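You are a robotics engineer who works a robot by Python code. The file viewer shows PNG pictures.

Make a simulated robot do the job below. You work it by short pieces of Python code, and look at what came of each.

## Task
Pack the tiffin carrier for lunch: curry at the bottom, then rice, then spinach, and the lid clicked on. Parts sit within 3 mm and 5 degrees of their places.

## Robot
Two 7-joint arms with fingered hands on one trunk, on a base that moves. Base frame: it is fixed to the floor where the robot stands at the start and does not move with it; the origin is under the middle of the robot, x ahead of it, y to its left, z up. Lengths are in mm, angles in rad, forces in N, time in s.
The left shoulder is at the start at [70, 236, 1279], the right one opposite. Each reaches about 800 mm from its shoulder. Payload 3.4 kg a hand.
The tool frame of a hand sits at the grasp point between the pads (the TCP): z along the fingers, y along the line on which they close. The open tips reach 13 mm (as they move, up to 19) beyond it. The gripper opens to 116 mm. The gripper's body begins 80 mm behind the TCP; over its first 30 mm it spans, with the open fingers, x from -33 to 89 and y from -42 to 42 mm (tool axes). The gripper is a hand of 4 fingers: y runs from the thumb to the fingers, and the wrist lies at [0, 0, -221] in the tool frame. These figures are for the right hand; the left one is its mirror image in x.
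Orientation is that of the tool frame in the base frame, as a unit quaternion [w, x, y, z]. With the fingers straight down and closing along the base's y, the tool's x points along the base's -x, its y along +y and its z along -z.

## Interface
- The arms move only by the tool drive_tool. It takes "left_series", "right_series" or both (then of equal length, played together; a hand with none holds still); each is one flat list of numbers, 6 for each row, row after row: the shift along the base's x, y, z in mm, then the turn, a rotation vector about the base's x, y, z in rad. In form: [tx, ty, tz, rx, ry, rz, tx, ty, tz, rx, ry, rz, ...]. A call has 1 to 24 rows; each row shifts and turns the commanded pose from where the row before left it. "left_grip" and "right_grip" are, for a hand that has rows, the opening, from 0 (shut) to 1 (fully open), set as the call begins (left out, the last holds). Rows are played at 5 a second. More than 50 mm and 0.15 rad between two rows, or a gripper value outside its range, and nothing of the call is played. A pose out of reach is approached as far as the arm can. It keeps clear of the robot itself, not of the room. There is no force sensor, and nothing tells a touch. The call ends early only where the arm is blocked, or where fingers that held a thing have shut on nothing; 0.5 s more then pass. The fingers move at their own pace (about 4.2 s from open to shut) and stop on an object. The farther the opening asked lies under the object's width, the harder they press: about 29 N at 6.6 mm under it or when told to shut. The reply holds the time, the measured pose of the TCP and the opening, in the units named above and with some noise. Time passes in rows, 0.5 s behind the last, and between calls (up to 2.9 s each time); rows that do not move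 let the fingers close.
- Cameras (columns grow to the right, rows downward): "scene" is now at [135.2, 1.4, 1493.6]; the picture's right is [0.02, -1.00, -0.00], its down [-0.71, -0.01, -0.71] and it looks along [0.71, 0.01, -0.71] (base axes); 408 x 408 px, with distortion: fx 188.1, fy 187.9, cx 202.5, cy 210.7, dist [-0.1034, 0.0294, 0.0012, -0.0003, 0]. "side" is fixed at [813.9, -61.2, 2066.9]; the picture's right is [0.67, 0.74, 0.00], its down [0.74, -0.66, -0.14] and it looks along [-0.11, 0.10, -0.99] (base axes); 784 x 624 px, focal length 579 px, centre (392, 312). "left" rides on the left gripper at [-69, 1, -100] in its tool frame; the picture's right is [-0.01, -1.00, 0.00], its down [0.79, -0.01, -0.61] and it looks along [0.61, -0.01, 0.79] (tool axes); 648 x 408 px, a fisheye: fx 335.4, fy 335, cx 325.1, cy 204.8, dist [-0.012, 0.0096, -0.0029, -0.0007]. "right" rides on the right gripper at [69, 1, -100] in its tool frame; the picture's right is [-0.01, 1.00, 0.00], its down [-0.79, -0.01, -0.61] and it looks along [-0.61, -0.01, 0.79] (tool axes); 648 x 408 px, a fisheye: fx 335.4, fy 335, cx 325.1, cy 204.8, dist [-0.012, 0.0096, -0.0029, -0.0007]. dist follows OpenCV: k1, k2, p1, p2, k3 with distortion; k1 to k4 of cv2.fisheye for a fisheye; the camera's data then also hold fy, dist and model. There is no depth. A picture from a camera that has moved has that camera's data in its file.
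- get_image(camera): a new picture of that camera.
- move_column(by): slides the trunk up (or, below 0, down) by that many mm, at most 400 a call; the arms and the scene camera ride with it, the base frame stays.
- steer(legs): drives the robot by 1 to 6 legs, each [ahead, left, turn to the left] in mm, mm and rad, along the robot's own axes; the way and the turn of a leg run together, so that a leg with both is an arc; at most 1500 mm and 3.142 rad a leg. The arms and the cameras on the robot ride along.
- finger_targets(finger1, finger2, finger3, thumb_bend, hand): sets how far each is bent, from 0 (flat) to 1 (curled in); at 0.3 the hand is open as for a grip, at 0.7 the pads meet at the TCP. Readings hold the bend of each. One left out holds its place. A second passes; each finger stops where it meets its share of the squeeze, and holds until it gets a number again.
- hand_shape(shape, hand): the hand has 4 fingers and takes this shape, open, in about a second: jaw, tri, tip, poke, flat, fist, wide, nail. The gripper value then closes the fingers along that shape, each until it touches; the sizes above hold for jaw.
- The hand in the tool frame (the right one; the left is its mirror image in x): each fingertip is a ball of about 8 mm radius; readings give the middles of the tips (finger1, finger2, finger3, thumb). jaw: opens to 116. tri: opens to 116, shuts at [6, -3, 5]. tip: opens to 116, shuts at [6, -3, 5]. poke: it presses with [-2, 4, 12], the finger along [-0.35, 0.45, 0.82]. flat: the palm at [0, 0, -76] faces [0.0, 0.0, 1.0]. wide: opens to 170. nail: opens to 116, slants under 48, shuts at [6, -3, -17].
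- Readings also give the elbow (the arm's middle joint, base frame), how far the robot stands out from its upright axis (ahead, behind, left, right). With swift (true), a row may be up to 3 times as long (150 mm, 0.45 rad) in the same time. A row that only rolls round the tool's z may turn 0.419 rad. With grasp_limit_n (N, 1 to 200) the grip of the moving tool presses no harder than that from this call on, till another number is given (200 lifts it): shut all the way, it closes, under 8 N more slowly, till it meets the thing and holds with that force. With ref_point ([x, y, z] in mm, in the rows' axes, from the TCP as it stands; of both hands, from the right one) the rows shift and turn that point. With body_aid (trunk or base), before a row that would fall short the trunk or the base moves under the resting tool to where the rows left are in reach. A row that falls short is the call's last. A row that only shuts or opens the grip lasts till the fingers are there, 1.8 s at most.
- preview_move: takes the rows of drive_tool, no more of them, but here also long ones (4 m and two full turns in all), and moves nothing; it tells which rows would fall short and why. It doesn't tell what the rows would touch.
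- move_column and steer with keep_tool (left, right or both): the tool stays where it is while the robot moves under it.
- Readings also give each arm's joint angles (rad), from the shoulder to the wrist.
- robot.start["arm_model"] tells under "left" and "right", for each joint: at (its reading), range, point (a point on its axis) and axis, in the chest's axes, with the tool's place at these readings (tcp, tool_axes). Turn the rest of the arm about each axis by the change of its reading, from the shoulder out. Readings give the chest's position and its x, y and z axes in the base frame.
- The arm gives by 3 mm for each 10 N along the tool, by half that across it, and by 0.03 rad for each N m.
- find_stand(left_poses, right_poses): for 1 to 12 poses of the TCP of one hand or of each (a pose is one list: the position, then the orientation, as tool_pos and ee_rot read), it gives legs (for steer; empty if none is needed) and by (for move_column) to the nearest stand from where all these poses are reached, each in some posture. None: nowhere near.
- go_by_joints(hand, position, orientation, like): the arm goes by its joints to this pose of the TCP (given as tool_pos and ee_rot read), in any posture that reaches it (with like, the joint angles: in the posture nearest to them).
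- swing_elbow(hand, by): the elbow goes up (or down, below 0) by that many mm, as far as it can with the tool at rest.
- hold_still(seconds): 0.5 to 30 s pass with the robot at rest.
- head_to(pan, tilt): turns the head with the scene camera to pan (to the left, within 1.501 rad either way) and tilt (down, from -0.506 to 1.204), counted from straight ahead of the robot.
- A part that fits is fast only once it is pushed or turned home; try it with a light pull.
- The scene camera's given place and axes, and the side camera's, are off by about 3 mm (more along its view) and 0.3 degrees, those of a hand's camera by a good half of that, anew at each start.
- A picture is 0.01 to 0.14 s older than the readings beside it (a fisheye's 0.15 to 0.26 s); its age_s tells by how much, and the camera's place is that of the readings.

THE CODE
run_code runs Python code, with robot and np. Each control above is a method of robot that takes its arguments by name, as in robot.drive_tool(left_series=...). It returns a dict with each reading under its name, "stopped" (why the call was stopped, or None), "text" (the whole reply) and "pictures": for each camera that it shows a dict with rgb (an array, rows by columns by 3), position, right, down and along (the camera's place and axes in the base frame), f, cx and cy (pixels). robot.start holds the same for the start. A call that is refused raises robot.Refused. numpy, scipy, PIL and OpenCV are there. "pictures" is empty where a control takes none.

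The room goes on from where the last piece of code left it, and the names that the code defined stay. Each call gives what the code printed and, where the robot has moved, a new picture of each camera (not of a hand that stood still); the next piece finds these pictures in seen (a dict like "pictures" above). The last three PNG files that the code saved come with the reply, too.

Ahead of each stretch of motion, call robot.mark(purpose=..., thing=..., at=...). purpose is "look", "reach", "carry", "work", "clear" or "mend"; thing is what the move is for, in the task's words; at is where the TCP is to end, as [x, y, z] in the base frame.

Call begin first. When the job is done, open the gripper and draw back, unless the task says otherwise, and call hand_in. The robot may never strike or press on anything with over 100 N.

Request:
begin()

```text
The code runs in /workdir/runs/start0.
clock: 0.0
left_tool_pos: [379.2, 159.3, 1191.4]
left_ee_rot: [0.0, -0.001, 1.0, 0.0]
left_width: 115.8
left_shape: jaw
left_bend: [0.3, 0.3, 0.3, 0.3]
left_fingertips: [[-19.3, 66.1, 5.3], [19.7, 65.7, 5.1], [18.5, -65.7, 5.2], [-19.2, -66.0, 5.1]]
left_joint angles: [1.787, 0.878, -1.354, 2.08, -1.257, 1.829, -0.311]
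left_elbow: [258.3, 432.6, 1330.0]
right_tool_pos: [405.1, -180.0, 1124.1]
right_ee_rot: [-0.001, 0.0, 1.0, 0.002]
right_width: 115.9
right_shape: jaw
right_bend: [0.3, 0.3, 0.3, 0.3]
right_fingertips: [[19.4, 66.5, 4.5], [-19.2, 66.8, 4.8], [-19.6, -65.2, 5.3], [19.0, -66.0, 5.0]]
right_joint angles: [1.182, 0.82, -0.915, 2.079, -1.637, 2.011, 2.726]
right_elbow: [264.0, -423.9, 1217.2]
trunk travel left (down, up): [-786.0, 154.0]
robot x, y, heading: [-2.2, 0.8, -0.001]
stands out: [475.0, 263.0, 495.0, 494.0]
chest position: [4.3, -0.3, 1278.5]
chest axes: [[1.0, 0.0, -0.0026], [0.0, 1.0, 0.0], [0.0026, 0.0, 1.0]]
head pan, tilt: [0.017, 0.785]
at 0 s; pictures: scene, right, left, side
```

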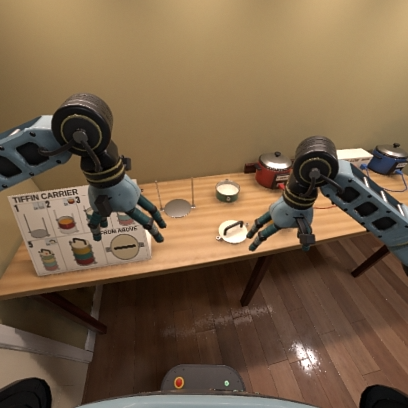

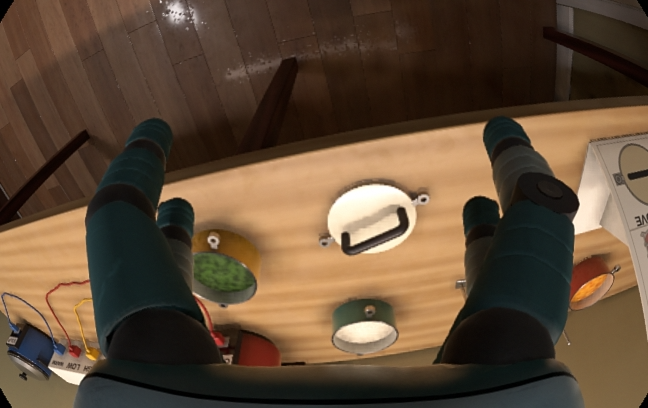

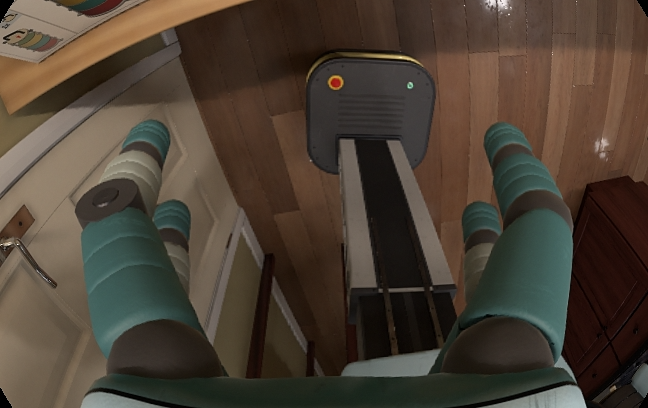

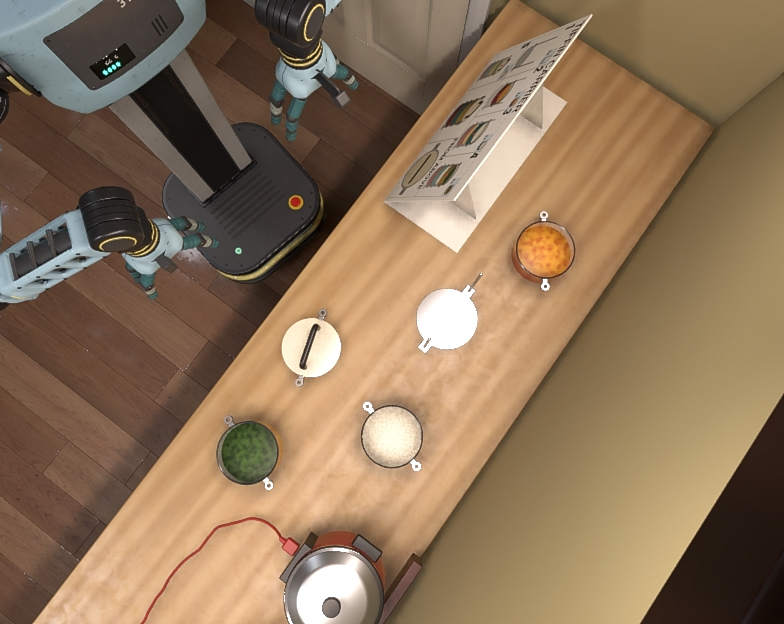

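```python
from PIL import Image
import cv2, json
P=robot.start['pictures']
for k,v in P.items():
    print(k,{a:b for a,b in v.items() if a!='rgb'})
print({k:v for k,v in robot.start.items() if k not in('pictures','text')})
def crop(im,x0,y0,x1,y1,s,name):
    a=Image.fromarray(im[y0:y1,x0:x1]).resize((int((x1-x0)*s),int((y1-y0)*s)),Image.LANCZOS); a.save(name)
crop(P['scene']['rgb'],0,160,290,300,5,'a.png')
crop(P['side']['rgb'],200,190,600,510,3,'b.png')
crop(P['side']['rgb'],380,0,620,260,4,'c.png')
```

```text
scene {'position': array([1.3520e+02, 1.4000e+00, 1.4936e+03]), 'right': array([ 1.700e-02, -9.999e-01, -1.000e-04]), 'down': array([-0.7085, -0.012 , -0.7056]), 'along': array([ 0.7055,  0.012 , -0.7086]), 'f': 188.1, 'cx': 202.5, 'cy': 210.7, 'fy': 187.9, 'dist': array([-0.1034,  0.0294,  0.0012, -0.0003,  0.    ]), 'model': 'radial', 'age_s': 0.05}
right {'position': array([ 337.1, -178.6, 1224. ]), 'right': array([0.0088, 1.    , 0.    ]), 'down': array([ 0.795 , -0.0071,  0.6067]), 'along': array([ 0.6066, -0.0053, -0.795 ]), 'f': 335.4, 'cx': 325.1, 'cy': 204.8, 'fy': 335.0, 'dist': array([-0.012 ,  0.0096, -0.0029, -0.0007]), 'model': 'fisheye', 'age_s': 0.239}
left {'position': array([ 448.4,  161.6, 1293.1]), 'right': array([ 0.0104, -0.9999, -0.0016]), 'down': array([-0.7943, -0.0092,  0.6075]), 'along': array([-0.6074, -0.0051, -0.7944]), 'f': 335.4, 'cx': 325.1, 'cy': 204.8, 'fy': 335.0, 'dist': array([-0.012 ,  0.0096, -0.0029, -0.0007]), 'model': 'fisheye', 'age_s': 0.199}
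side {'position': array([ 813.9,  -61.2, 2066.9]), 'right': array([0.6687, 0.7435, 0.    ]), 'down': array([ 0.7359, -0.6619, -0.1426]), 'along': array([-0.106 ,  0.0953, -0.9898]), 'f': 579.0, 'cx': 392.0, 'cy': 312.0, 'age_s': 0.109}
{'stopped': None, 'clock': 0.0, 'left_tool_pos': [379.2, 159.3, 1191.4], 'left_ee_rot': [0.0, -0.001, 1.0, 0.0], 'left_width': 115.8, 'left_shape': 'jaw', 'left_bend': [0.3, 0.3, 0.3, 0.3], 'left_fingertips': [[-19.3, 66.1, 5.3], [19.7, 65.7, 5.1], [18.5, -65.7, 5.2], [-19.2, -66.0, 5.1]], 'left_joint angles': [1.787, 0.878, -1.354, 2.08, -1.257, 1.829, -0.311], 'left_elbow': [258.3, 432.6, 1330.0], 'right_tool_pos': [405.1, -180.0, 1124.1], 'right_ee_rot': [-0.001, 0.0, 1.0, 0.002], 'right_width': 115.9, 'right_shape': 'jaw', 'right_bend': [0.3, 0.3, 0.3, 0.3], 'right_fingertips': [[19.4, 66.5, 4.5], [-19.2, 66.8, 4.8], [-19.6, -65.2, 5.3], [19.0, -66.0, 5.0]], 'right_joint angles': [1.182, 0.82, -0.915, 2.079, -1.637, 2.011, 2.726], 'right_elbow': [264.0, -423.9, 1217.2], 'trunk travel left (down, up)': [-786.0, 154.0], 'robot x, y, heading': [-2.2, 0.8, -0.001], 'stands out': [475.0, 263.0, 495.0, 494.0], 'chest position': [4.3, -0.3, 1278.5], 'chest axes': [[1.0, 0.0, -0.0026], [0.0, 1.0, 0.0], [0.0026, 0.0, 1.0]], 'head pan, tilt': [0.017, 0.785], 'arm_model': {'left': {'at': [1.78687, 0.87773, -1.3549, 2.07991, -1.25699, 1.82928, -0.31119], 'range': [[-1.15192, 2.96706], [-0.40143, 2.56563], [-2.56563, 2.56563], [0.03491, 2.51327], [-2.86234, 2.86234], [-2.00713, 2.00713], [-3.00197, 3.00197]], 'point': [[66.7, 169.2, 0.3], [66.7, 236.1, 0.3], [117.9, 299.2, 11.6], [257.0, 428.6, 48.8], [310.9, 349.8, 82.5], [372.0, 160.0, 135.6], [372.3, 160.0, 80.6]], 'axis': [[0.0, -1.0, 0.0], [-0.2169, 0.0, 0.9762], [-0.6237, -0.7693, -0.1385], [0.3727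, -0.1369, -0.9178], [-0.296, 0.9199, -0.2574], [0.9516, 0.3074, 0.0042], [-0.0046, 0.0005, 1.0]], 'slides': [False, False, False, False, False, False, False], 'tcp': [373.0, 159.9, -85.8], 'tool_axes': [[-1.0, -0.0013, -0.0046], [-0.0013, 1.0, -0.0005], [0.0046, -0.0005, -1.0]]}, 'right': {'at': [1.18089, 0.82065, -0.91455, 2.07799, -1.63782, 2.0101, 2.72533], 'range': [[-1.15192, 2.96706], [-0.40143, 2.56563], [-2.56563, 2.56563], [0.03491, 2.51327], [-2.86234, 2.86234], [-2.00713, 2.00713], [-3.00197, 3.00197]], 'point': [[66.7, -169.2, 0.3], [66.7, -236.1, 0.3], [118.5, -296.1, -20.9], [261.3, -420.7, -60.2], [323.2, -351.1, -20.3], [398.3, -180.3, 67.9], [398.5, -180.3, 12.9]], 'axis': [[0.0, -1.0, 0.0], [-0.3777, 0.0, -0.9259], [0.6313, -0.7316, -0.2575], [-0.1141, -0.416, 0.9022], [0.3639, 0.8275, 0.4276], [-0.9147, 0.4041, -0.0036], [0.0043, 0.0009, -1.0]], 'slides': [False, False, False, False, False, False, False], 'tcp': [399.2, -180.1, -153.5], 'tool_axes': [[-1.0, -0.0002, -0.0043], [-0.0002, 1.0, 0.0009], [0.0043, 0.0009, -1.0]]}}}
at 0 s; pictures: a.png, b.png, c.png
```

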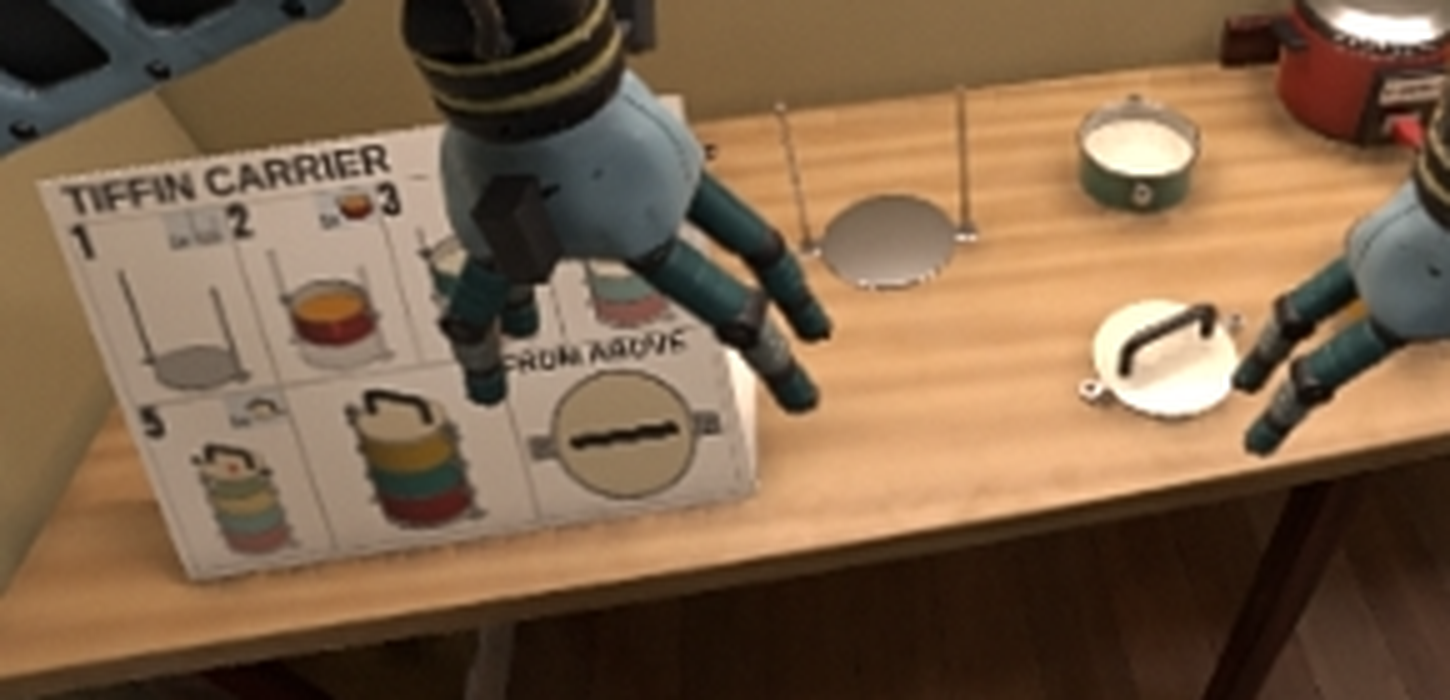

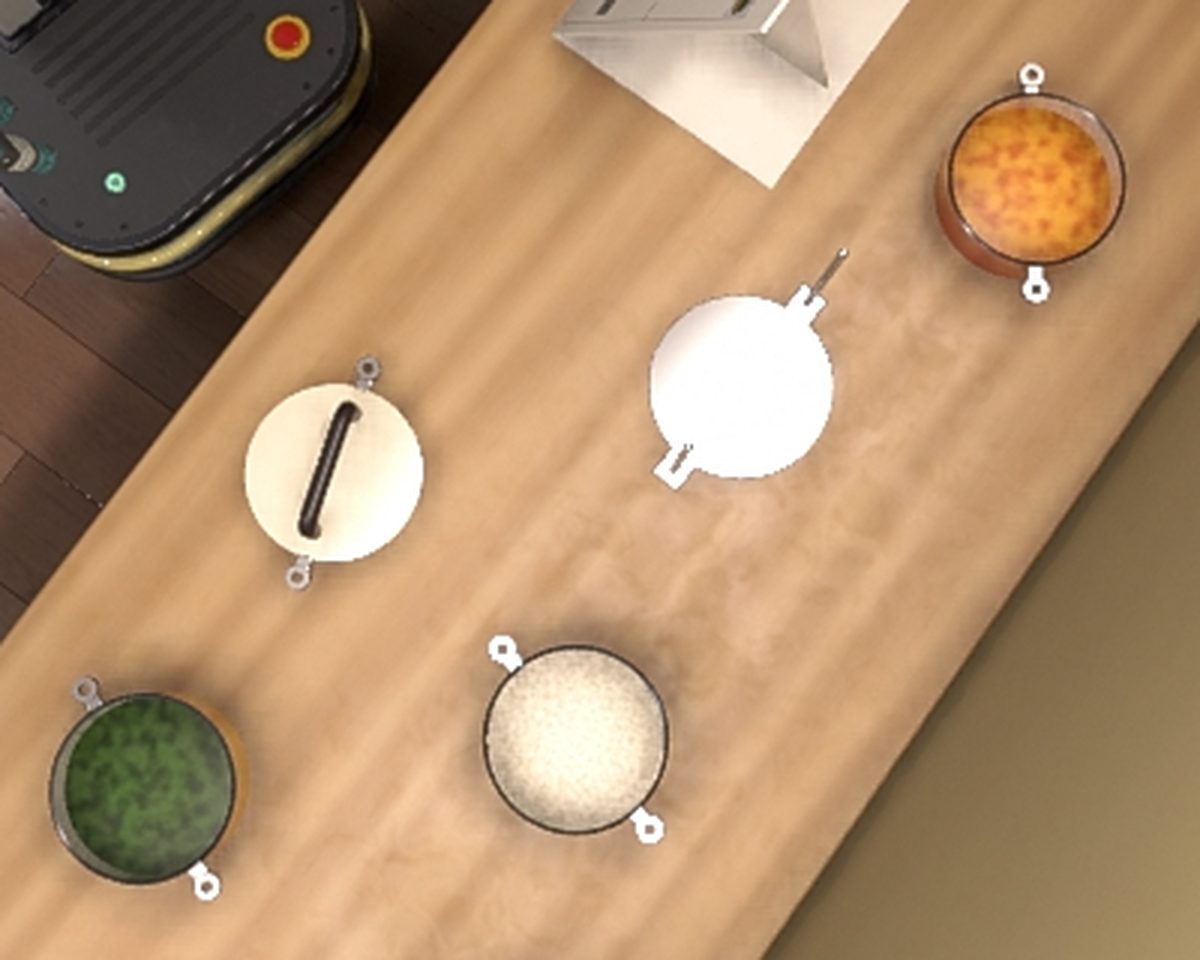

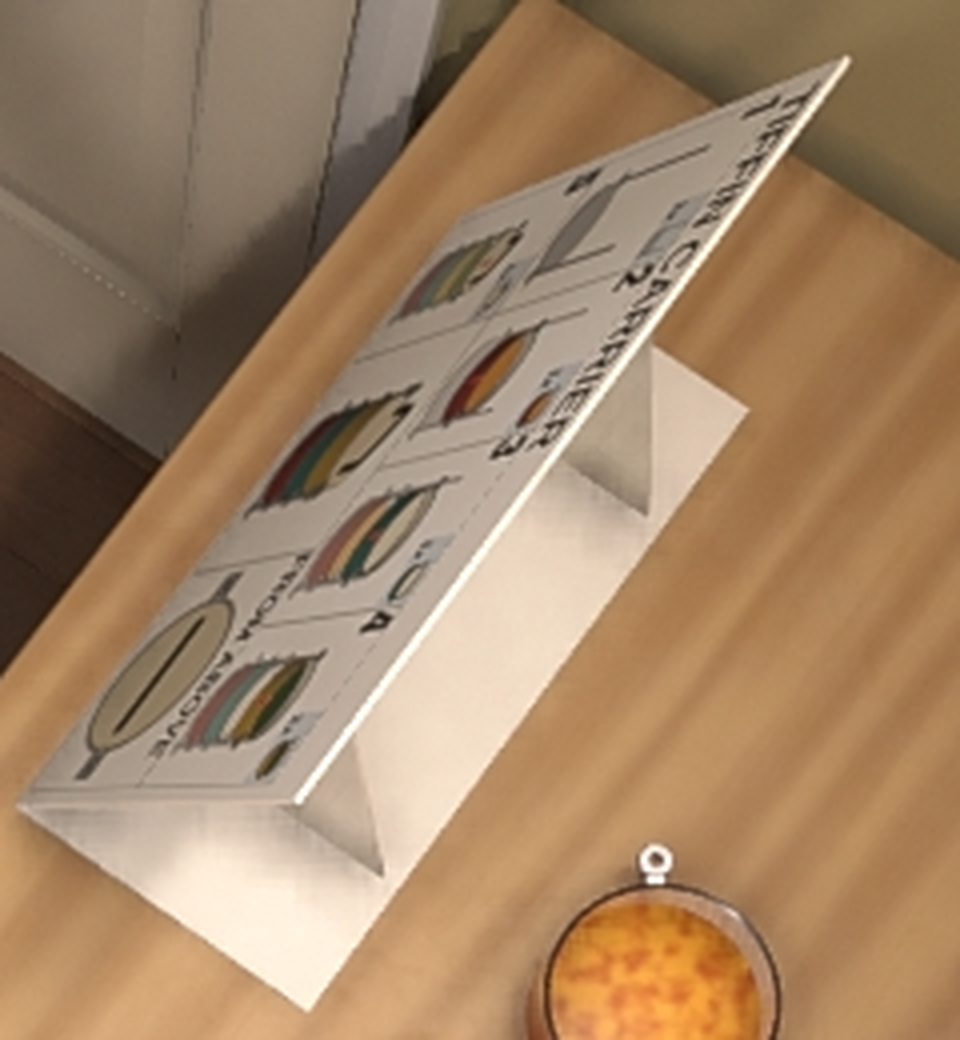

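```python
from scipy.optimize import least_squares
from scipy.spatial.transform import Rotation as Ro
def proj(c,X):
    X=np.atleast_2d(np.array(X,float))-c['position']
    x=X@c['right'];y=X@c['down'];z=X@c['along']
    m=c.get('model'); fy=c.get('fy',c['f'])
    if m=='fisheye':
        r=np.hypot(x,y); th=np.arctan2(r,z); k=c['dist']
        td=th*(1+k[0]*th**2+k[1]*th**4+k[2]*th**6+k[3]*th**8)
        a=x/np.maximum(r,1e-9)*td; b=y/np.maximum(r,1e-9)*td
    else:
        a=x/z;b=y/z
        if m=='radial':
            k1,k2,p1,p2,k3=c['dist']; r2=a*a+b*b; s=1+k1*r2+k2*r2**2+k3*r2**3
            a,b=a*s+2*p1*a*b+p2*(r2+2*a*a), b*s+p1*(r2+2*b*b)+2*p2*a*b
    return np.c_[c['f']*a+c['cx'],fy*b+c['cy']]
def ray(c,uv):
    u,v=uv; m=c.get('model'); fy=c.get('fy',c['f'])
    a=(u-c['cx'])/c['f'];b=(v-c['cy'])/fy
    if m=='fisheye':
        td=np.hypot(a,b);th=td;k=c['dist']
        for i in range(30): th=td/(1+k[0]*th**2+k[1]*th**4+k[2]*th**6+k[3]*th**8)
        d=np.array([a/max(td,1e-9)*np.sin(th),b/max(td,1e-9)*np.sin(th),np.cos(th)])
    else:
        x,y=a,b
        if m=='radial':
            k1,k2,p1,p2,k3=c['dist']
            for i in range(50):
                r2=x*x+y*y; s=1+k1*r2+k2*r2**2+k3*r2**3
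                x,y=(a-2*p1*x*y-p2*(r2+2*x*x))/s,(b-p1*(r2+2*y*y)-2*p2*x*y)/s
        d=np.array([x,y,1.])
    d=d[0]*c['right']+d[1]*c['down']+d[2]*c['along']
    return d/np.linalg.norm(d)
def onz(c,uv,z):
    d=ray(c,uv);p=c['position'];return p+d*(z-p[2])/d[2]
def tri(*obs):
    A=np.zeros((3,3));b=np.zeros(3)
    for c,uv in obs:
        d=ray(c,uv);M=np.eye(3)-np.outer(d,d);A+=M;b+=M@c['position']
    X=np.linalg.solve(A,b)
    return X.round(1),[round(float(np.linalg.norm(np.cross(X-c['position'],ray(c,uv)))),1) for c,uv in obs]
def avg(cam,n=6):
    L=[robot.get_image(camera=cam) for i in range(n)]
    Ps=[l['pictures'][cam] for l in L]
    c=dict(Ps[0]); c['rgb']=np.mean([p['rgb'].astype(float) for p in Ps],0).round().astype(np.uint8)
    for k in('position','right','down','along'): c[k]=np.mean([p[k] for p in Ps],0)
    c['sd']=np.std([p['position'] for p in Ps],0)
    c['reads']=[{k:v for k,v in l.items() if k not in('pictures','text')} for l in L]
    return c
from PIL import ImageDraw
def zoom(c,x0,y0,x1,y1,s,name=None,pts=None,lines=None,grid=10,gamma=1):
    im=c['rgb'][y0:y1,x0:x1]
    if gamma!=1: im=(255*(im/255.)**gamma).astype(np.uint8)
    a=Image.fromarray(im).resize((int((x1-x0)*s),int((y1-y0)*s)),Image.BICUBIC)
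    d=ImageDraw.Draw(a)
    f=lambda u,v:((u-x0+.5)*s,(v-y0+.5)*s)
    if grid:
        for u in range((x0//grid+1)*grid,x1,grid):
            X,_=f(u,0); d.line([X,0,X,6],fill='cyan'); d.text((X-8,7),str(u),fill='cyan')
        for v in range((y0//grid+1)*grid,y1,grid):
            _,Y=f(0,v); d.line([0,Y,6,Y],fill='cyan'); d.text((8,Y-5),str(v),fill='cyan')
    if lines is not None:
        for L in lines: d.line([f(*p) for p in L],fill=(0,255,0))
    if pts is not None:
        for p in pts:
            X,Y=f(*p); d.line([X-4,Y,X+4,Y],fill='magenta'); d.line([X,Y-4,X,Y+4],fill='magenta')
    if name: a.save(name)
    return a
S0=avg('side',8);C0=avg('scene',8);R0=avg('right',8)
print(S0['sd'],C0['sd'],R0['sd'],C0['position'],R0['position'],R0['reads'][-1])
zoom(R0,170,160,480,370,4.5,'a.png',grid=20)
zoom(C0,140,160,270,260,10,'b.png')
zoom(S0,400,195,590,365,7,'c.png')
```

```text
[1.13686838e-13 7.10542736e-15 0.00000000e+00] [2.84217094e-14 2.22044605e-16 2.27373675e-13] [5.68434189e-14 2.84217094e-14 0.00000000e+00] [1.3520e+02 1.4000e+00 1.4936e+03] [ 337.1 -178.6 1224. ] {'stopped': None, 'taken': ''}
at 0 s; pictures: a.png, b.png, c.png
```

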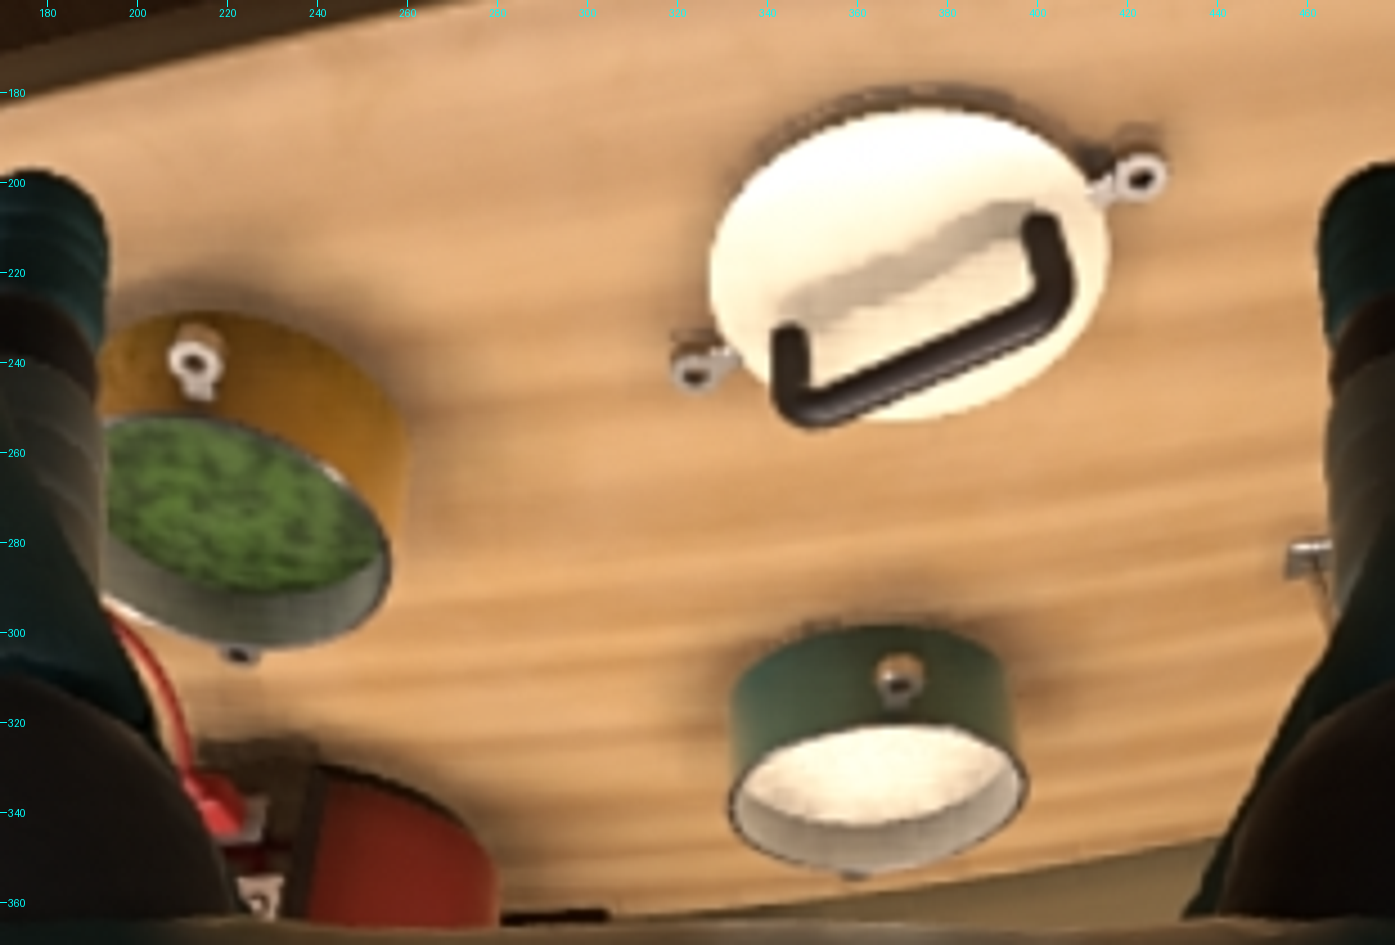

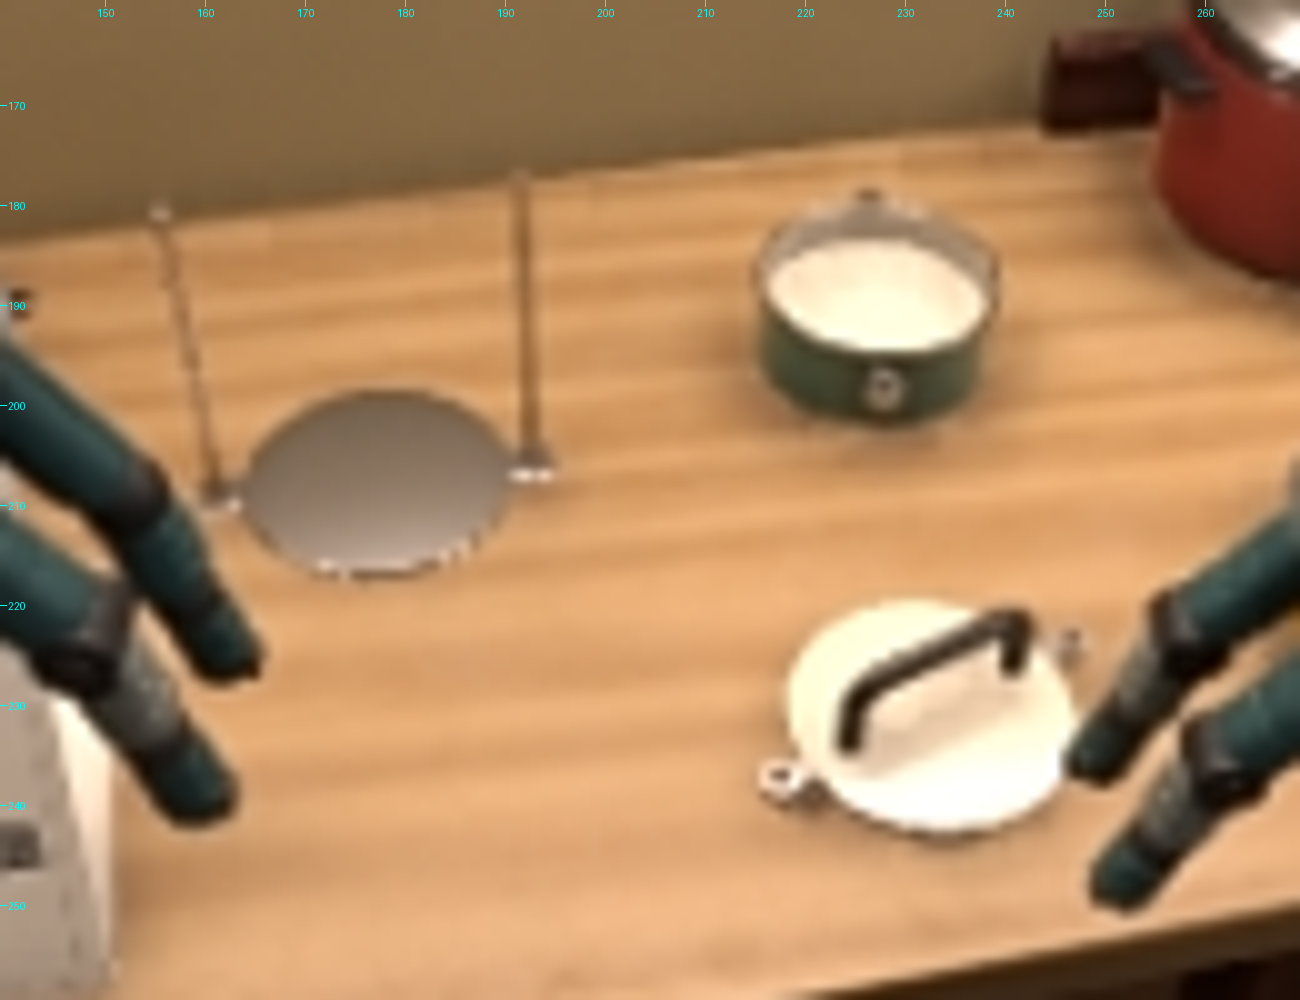

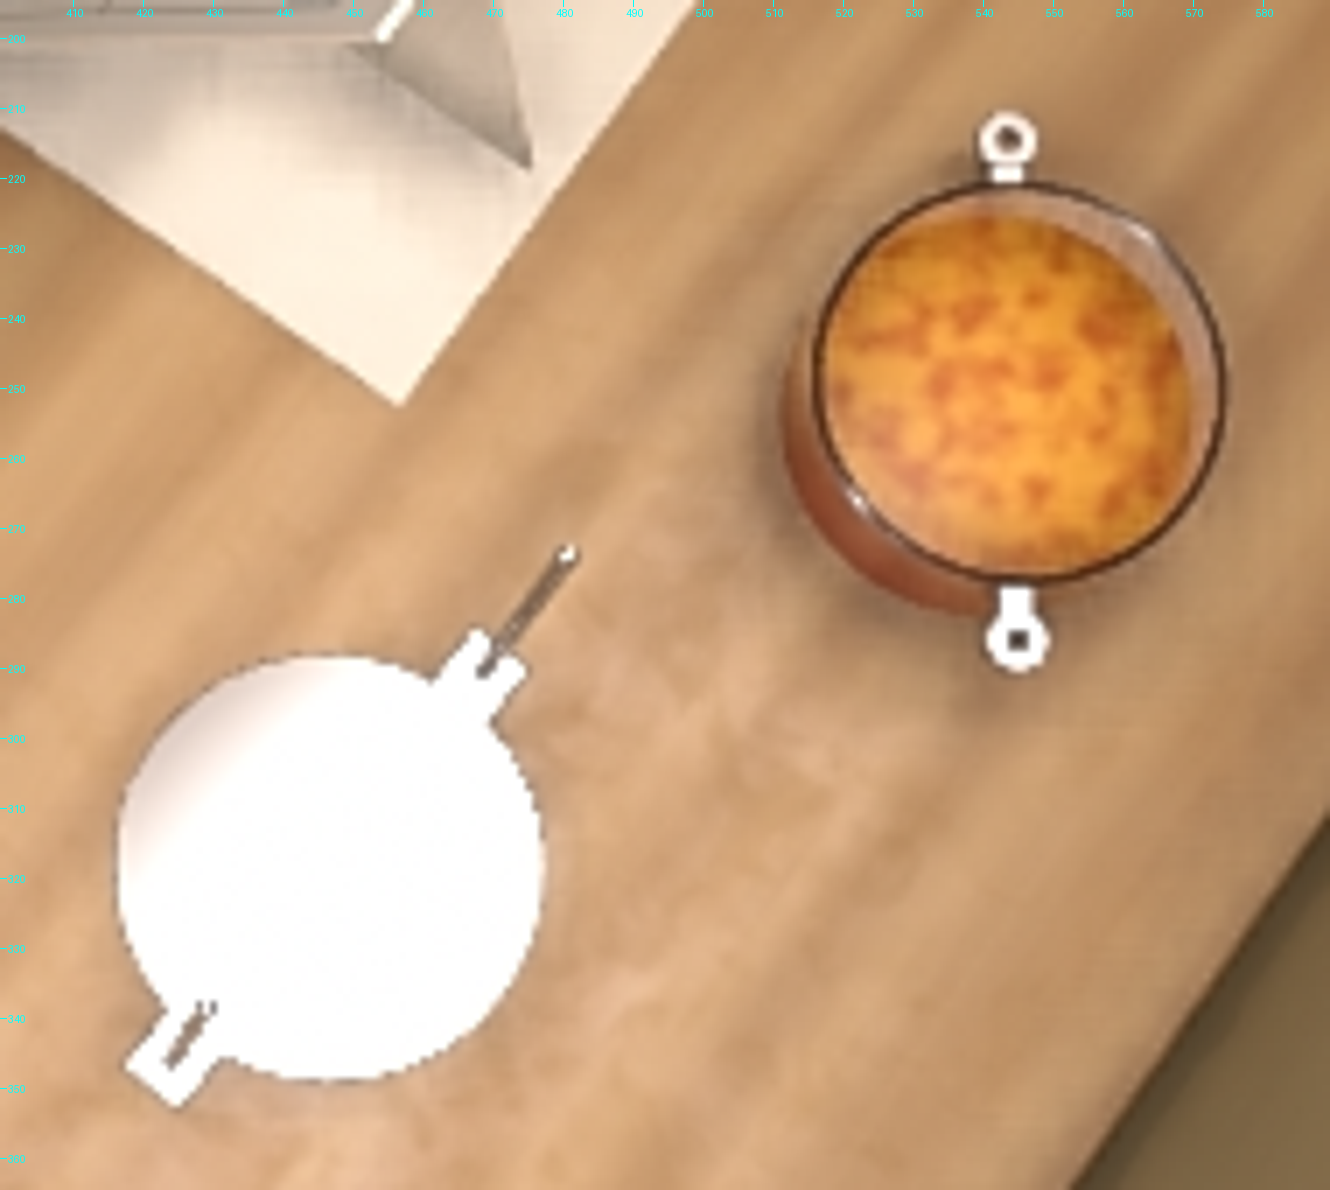

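```python
zoom(S0,270,300,440,480,7,'a.png')
zoom(S0,205,405,295,500,10,'b.png')
print('rodL top',tri((S0,(480.5,273.5)),(C0,(155.5,180.7))))
print('rodR top',tri((S0,(428.8,338.3)),(C0,(191.5,177.2))))
print('rodL bot',tri((S0,(468.5,290.3)),(C0,(161,209))))
print('rodR bot',tri((S0,(423.8,346)),(C0,(192.5,205.3)),(R0,(461,283))))
print('lid e1',tri((S0,(322.5,312.5)),(C0,(217.5,237.2)),(R0,(423,198.7))))
print('lid e2',tri((S0,(299,382)),(C0,(246.6,223.5)),(R0,(323.7,242.5))))
print('rice e1',tri((S0,(367,406)),(C0,(227.9,198.2)),(R0,(369.3,311.3))))
print('rice e2',tri((S0,(416,466)),(C0,(226.4,179)),(R0,(359.3,353))))
print('sp e1',tri((S0,(228.3,419.5)),(R0,(212.7,240))))
print('sp e2',tri((S0,(268.5,485)),(R0,(222.5,305))))
```

```text
rodL top (array([ 758.6,  204.4, 1038.9]), [0.4, 0.4])
rodR top (array([ 782.9,   56.5, 1039.8]), [1.7, 1.7])
rodL bot (array([758.9, 205.2, 875. ]), [2.0, 2.0])
rodR bot (array([783. ,  57.6, 874.6]), [2.6, 3.8, 2.5])
lid e1 (array([591.8, -52.9, 881.8]), [1.8, 2.7, 2.0])
lid e2 (array([ 668. , -182.5,  880.9]), [1.5, 2.9, 1.7])
rice e1 (array([ 797.1, -109.4,  911.8]), [2.4, 3.5, 1.3])
rice e2 (array([ 946.8, -114.6,  913.4]), [2.9, 4.9, 2.4])
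sp e1 (array([ 633.7, -331.6,  911.2]), [0.0, 0.0])
sp e2 (array([ 781.9, -352.6,  912.3]), [0.6, 0.6])
at 0 s; pictures: a.png, b.png
```

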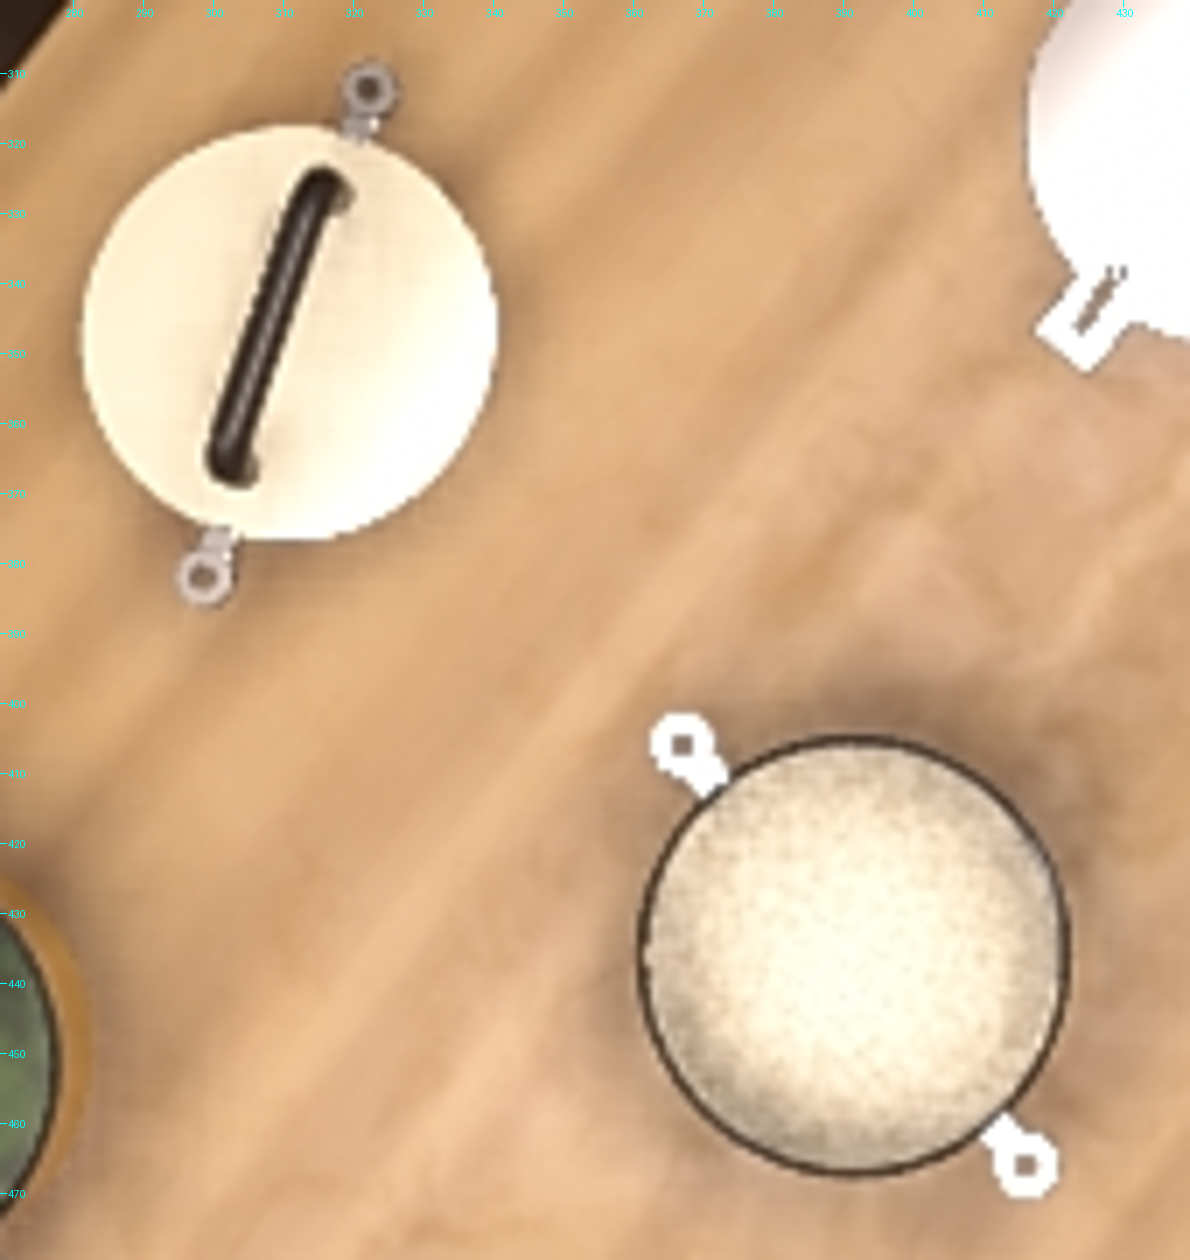

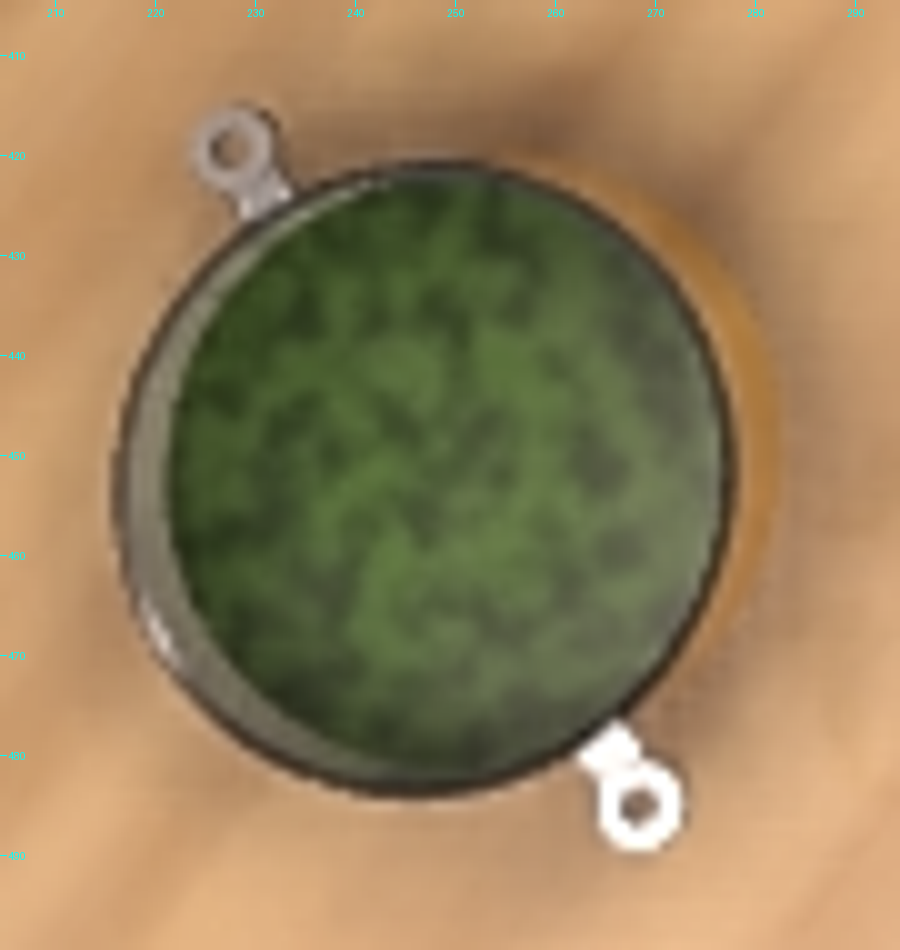

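```python
print('card top L',tri((S0,(591.5,14.5)),(C0,(7.5,195.5))))
print('card top R',tri((S0,(454,200)),(C0,(136,179))))
print('card bot R',tri((S0,(384.5,201)),(C0,(150.5,259))))
print('card bot L',tri((S0,(495,54)),(C0,(37.5,275.5))))
print('card foot',onz(S0,(456.3,252.3),871),onz(S0,(567,102),871))
for uv in[(511,0),(380,170),(365,190),(200,402),(33,622),(716,126),(454,510),(590,311)]: print(uv,onz(S0,uv,870).round(0))
E={'curry':((543.4,214.2),(544.85,285.8),912),'rice':((366.95,405.9),(416,465.9),912),'spin':((227.6,419.2),(268.3,484.9),912),'lid':((322.1,312.1),(298.5,381.9),881)}
for k,(a,b,z) in E.items():
    A=onz(S0,a,z);B=onz(S0,b,z);print(k,A.round(1),B.round(1),((A+B)/2).round(1),np.linalg.norm(A-B).round(2),np.degrees(np.arctan2(*(A-B)[1::-1])).round(2))
print('pot',onz(S0,(333,597),1000),onz(S0,(333,546),1000),tri((S0,(331,607)),(C0,(277.5,153.5))))
print('legs',onz(C0,(244,304),0),onz(C0,(103,331),0),onz(R0,(290,62),0),onz(C0,(355,274),0))
print('base front',onz(S0,(300,245),250),onz(C0,(200,365),250), tri((S0,(295.5,202)),(C0,(179,382)),(P['left'],(335.5,82.5))))
print('handle',tri((S0,(315,326)),(R0,(403,226)),(C0,(225,228.5))),tri((S0,(302,365)),(R0,(347,250)),(C0,(240.5,221.5))))
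zoom(S0,0,0,400,320,3,'a.png',grid=20)
zoom(C0,0,60,408,408,3,'b.png',grid=20)
```

```text
card top L (array([ 555.5,  643.4, 1132.3]), [0.6, 0.6])
card top R (array([ 642.2,  232.7, 1131. ]), [0.8, 0.8])
card bot R (array([495.9, 203.2, 870.1]), [0.1, 0.1])
card bot L (array([408. , 612.2, 872.9]), [0.2, 0.2])
card foot [681.91483511 240.64715249 871.        ] [596.16357199 652.81994921 871.        ]
(511, 0) [335. 732. 870.]
(380, 170) [437. 242. 870.]
(365, 190) [449. 188. 870.]
(200, 402) [ 562. -362.  870.]
(33, 622) [ 672. -870.  870.]
(716, 126) [854. 857. 870.]
(454, 510) [1064. -120.  870.]
(590, 311) [961. 363. 870.]
curry [747.6 419.  912. ] [857.6 316.4 912. ] [802.6 367.7 912. ] 150.42 137.01
rice [ 796.1 -111.6  912. ] [ 945.7 -117.2  912. ] [ 870.9 -114.4  912. ] 149.72 177.87
spin [ 632.5 -332.1  912. ] [ 781.3 -353.4  912. ] [ 706.9 -342.7  912. ] 150.36 171.85
lid [590.3 -54.7 881. ] [ 666.5 -184.5  881. ] [ 628.4 -119.6  881. ] 150.48 120.42
pot [1003.21599651 -369.46426474 1000.        ] [ 939.46120323 -313.77516879 1000.        ] (array([1006.5, -368.6, 1038.9]), [2.5, 2.5])
legs [ 620.86260137 -307.76874257    0.        ] [403.632537   713.43690861   0.        ] [ 613.72232386 -309.01229304    0.        ] [  856.31177975 -1336.5845641      0.        ]
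base front [258.71379329  39.14637399 250.        ] [217.1964913   15.88492888 250.        ] (array([141.9, 123.1, 252.8]), [1.7, 3.0, 3.9])
handle (array([609.4, -82.4, 915.3]), [1.7, 2.4, 3.7]) (array([ 650.9, -151.2,  912.9]), [3.2, 1.7, 4.6])
at 0 s; pictures: a.png, b.png
```

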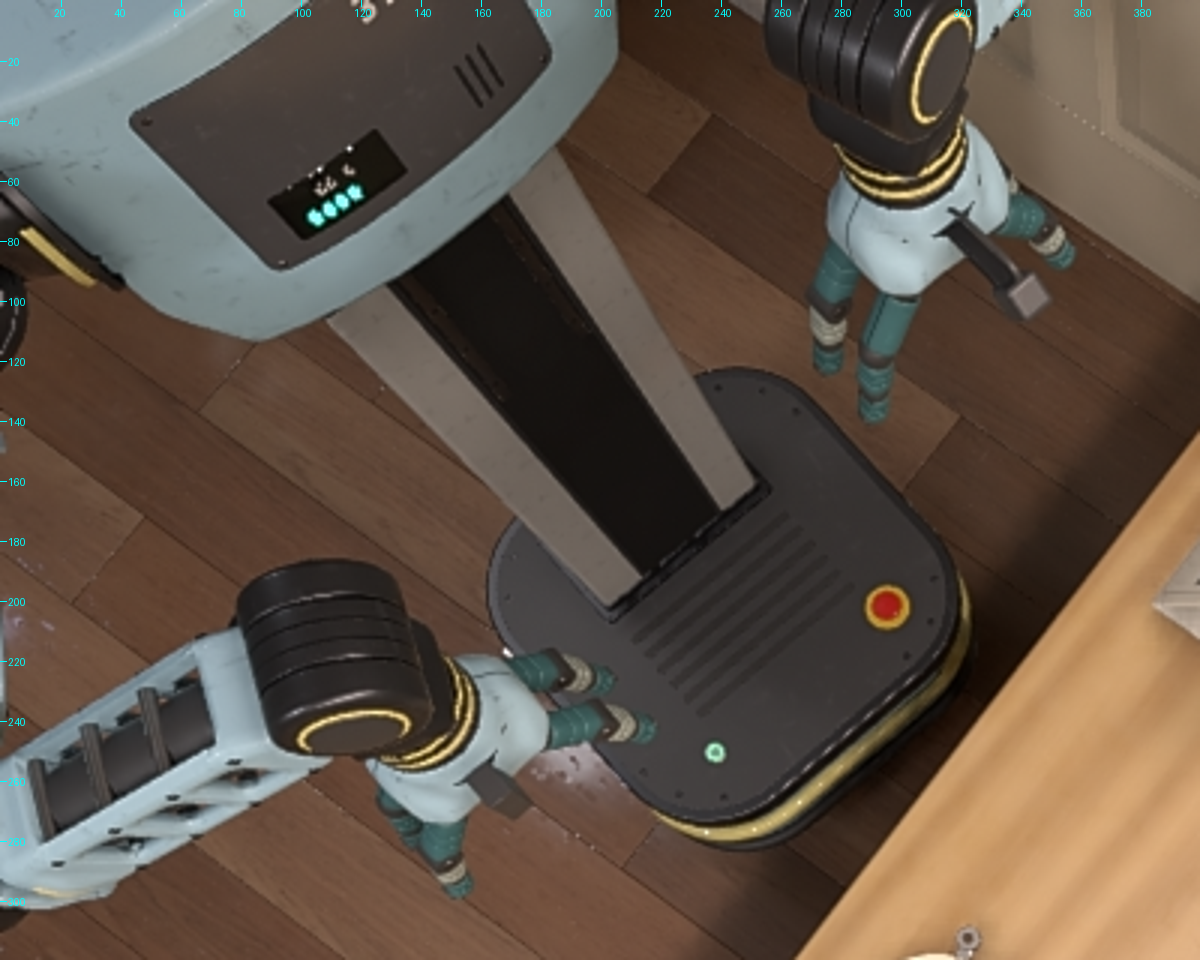

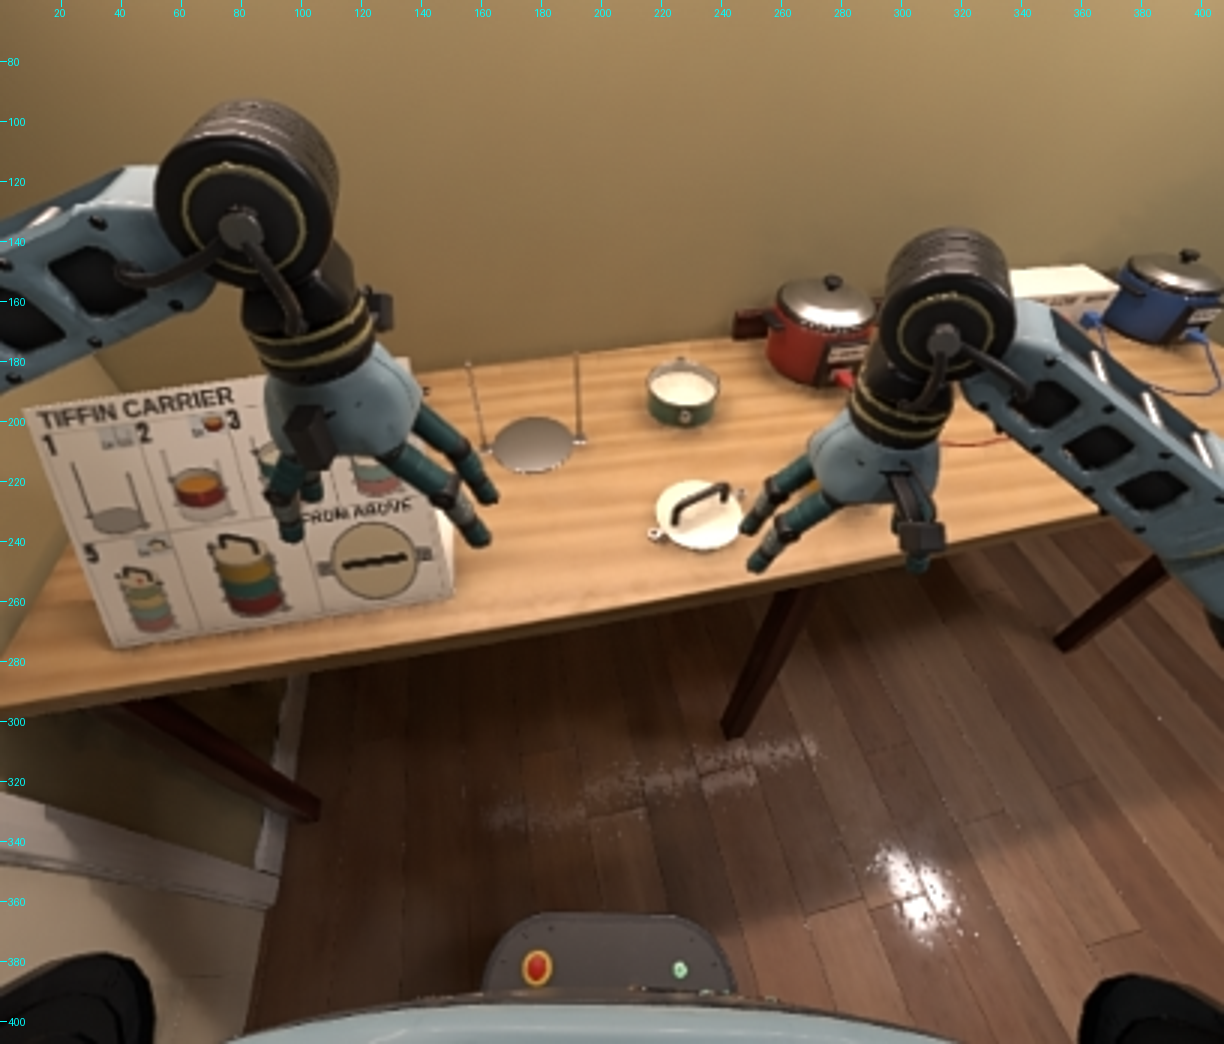

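```python
L0=avg('left',4)
def Rq(q): return Ro.from_quat([q[1],q[2],q[3],q[0]]).as_matrix()
st=robot.start
def t2w(st,h,p): return np.array(st[h+'_tool_pos'])+np.atleast_2d(p)@Rq(st[h+'_ee_rot']).T
def w2t(st,h,p): return (np.atleast_2d(p)-np.array(st[h+'_tool_pos']))@Rq(st[h+'_ee_rot'])
tipsL=t2w(st,'left',st['left_fingertips']);tipsR=t2w(st,'right',st['right_fingertips'])
a=zoom(S0,250,20,370,150,6,pts=proj(S0,tipsL));b=zoom(S0,110,195,230,325,6,pts=proj(S0,tipsR))
def cat(ims,name):
    W=sum(i.width for i in ims);H=max(i.height for i in ims);o=Image.new('RGB',(W,H));x=0
    for i in ims:o.paste(i,(x,0));x+=i.width
    o.save(name)
cat([a,b],'a.png')
cat([zoom(C0,75,160,175,260,7,pts=proj(C0,tipsL)),zoom(C0,235,170,335,270,7,pts=proj(C0,tipsR))],'b.png')
lines=[proj(R0,t2w(st,'right',[[19,y,z] for z in np.linspace(-80,10,10)])) for y in (30,40,50,60,70,-30,-40,-50,-60,-70)]+[proj(R0,t2w(st,'right',[[19,y,z] for y in np.linspace(-80,80,30)])) for z in(0,-20,-40,-60,-80)]
zoom(R0,0,0,648,408,2.2,'c.png',pts=proj(R0,tipsR),lines=lines,grid=50)
```

```text
at 0 s; pictures: a.png, b.png, c.png
```

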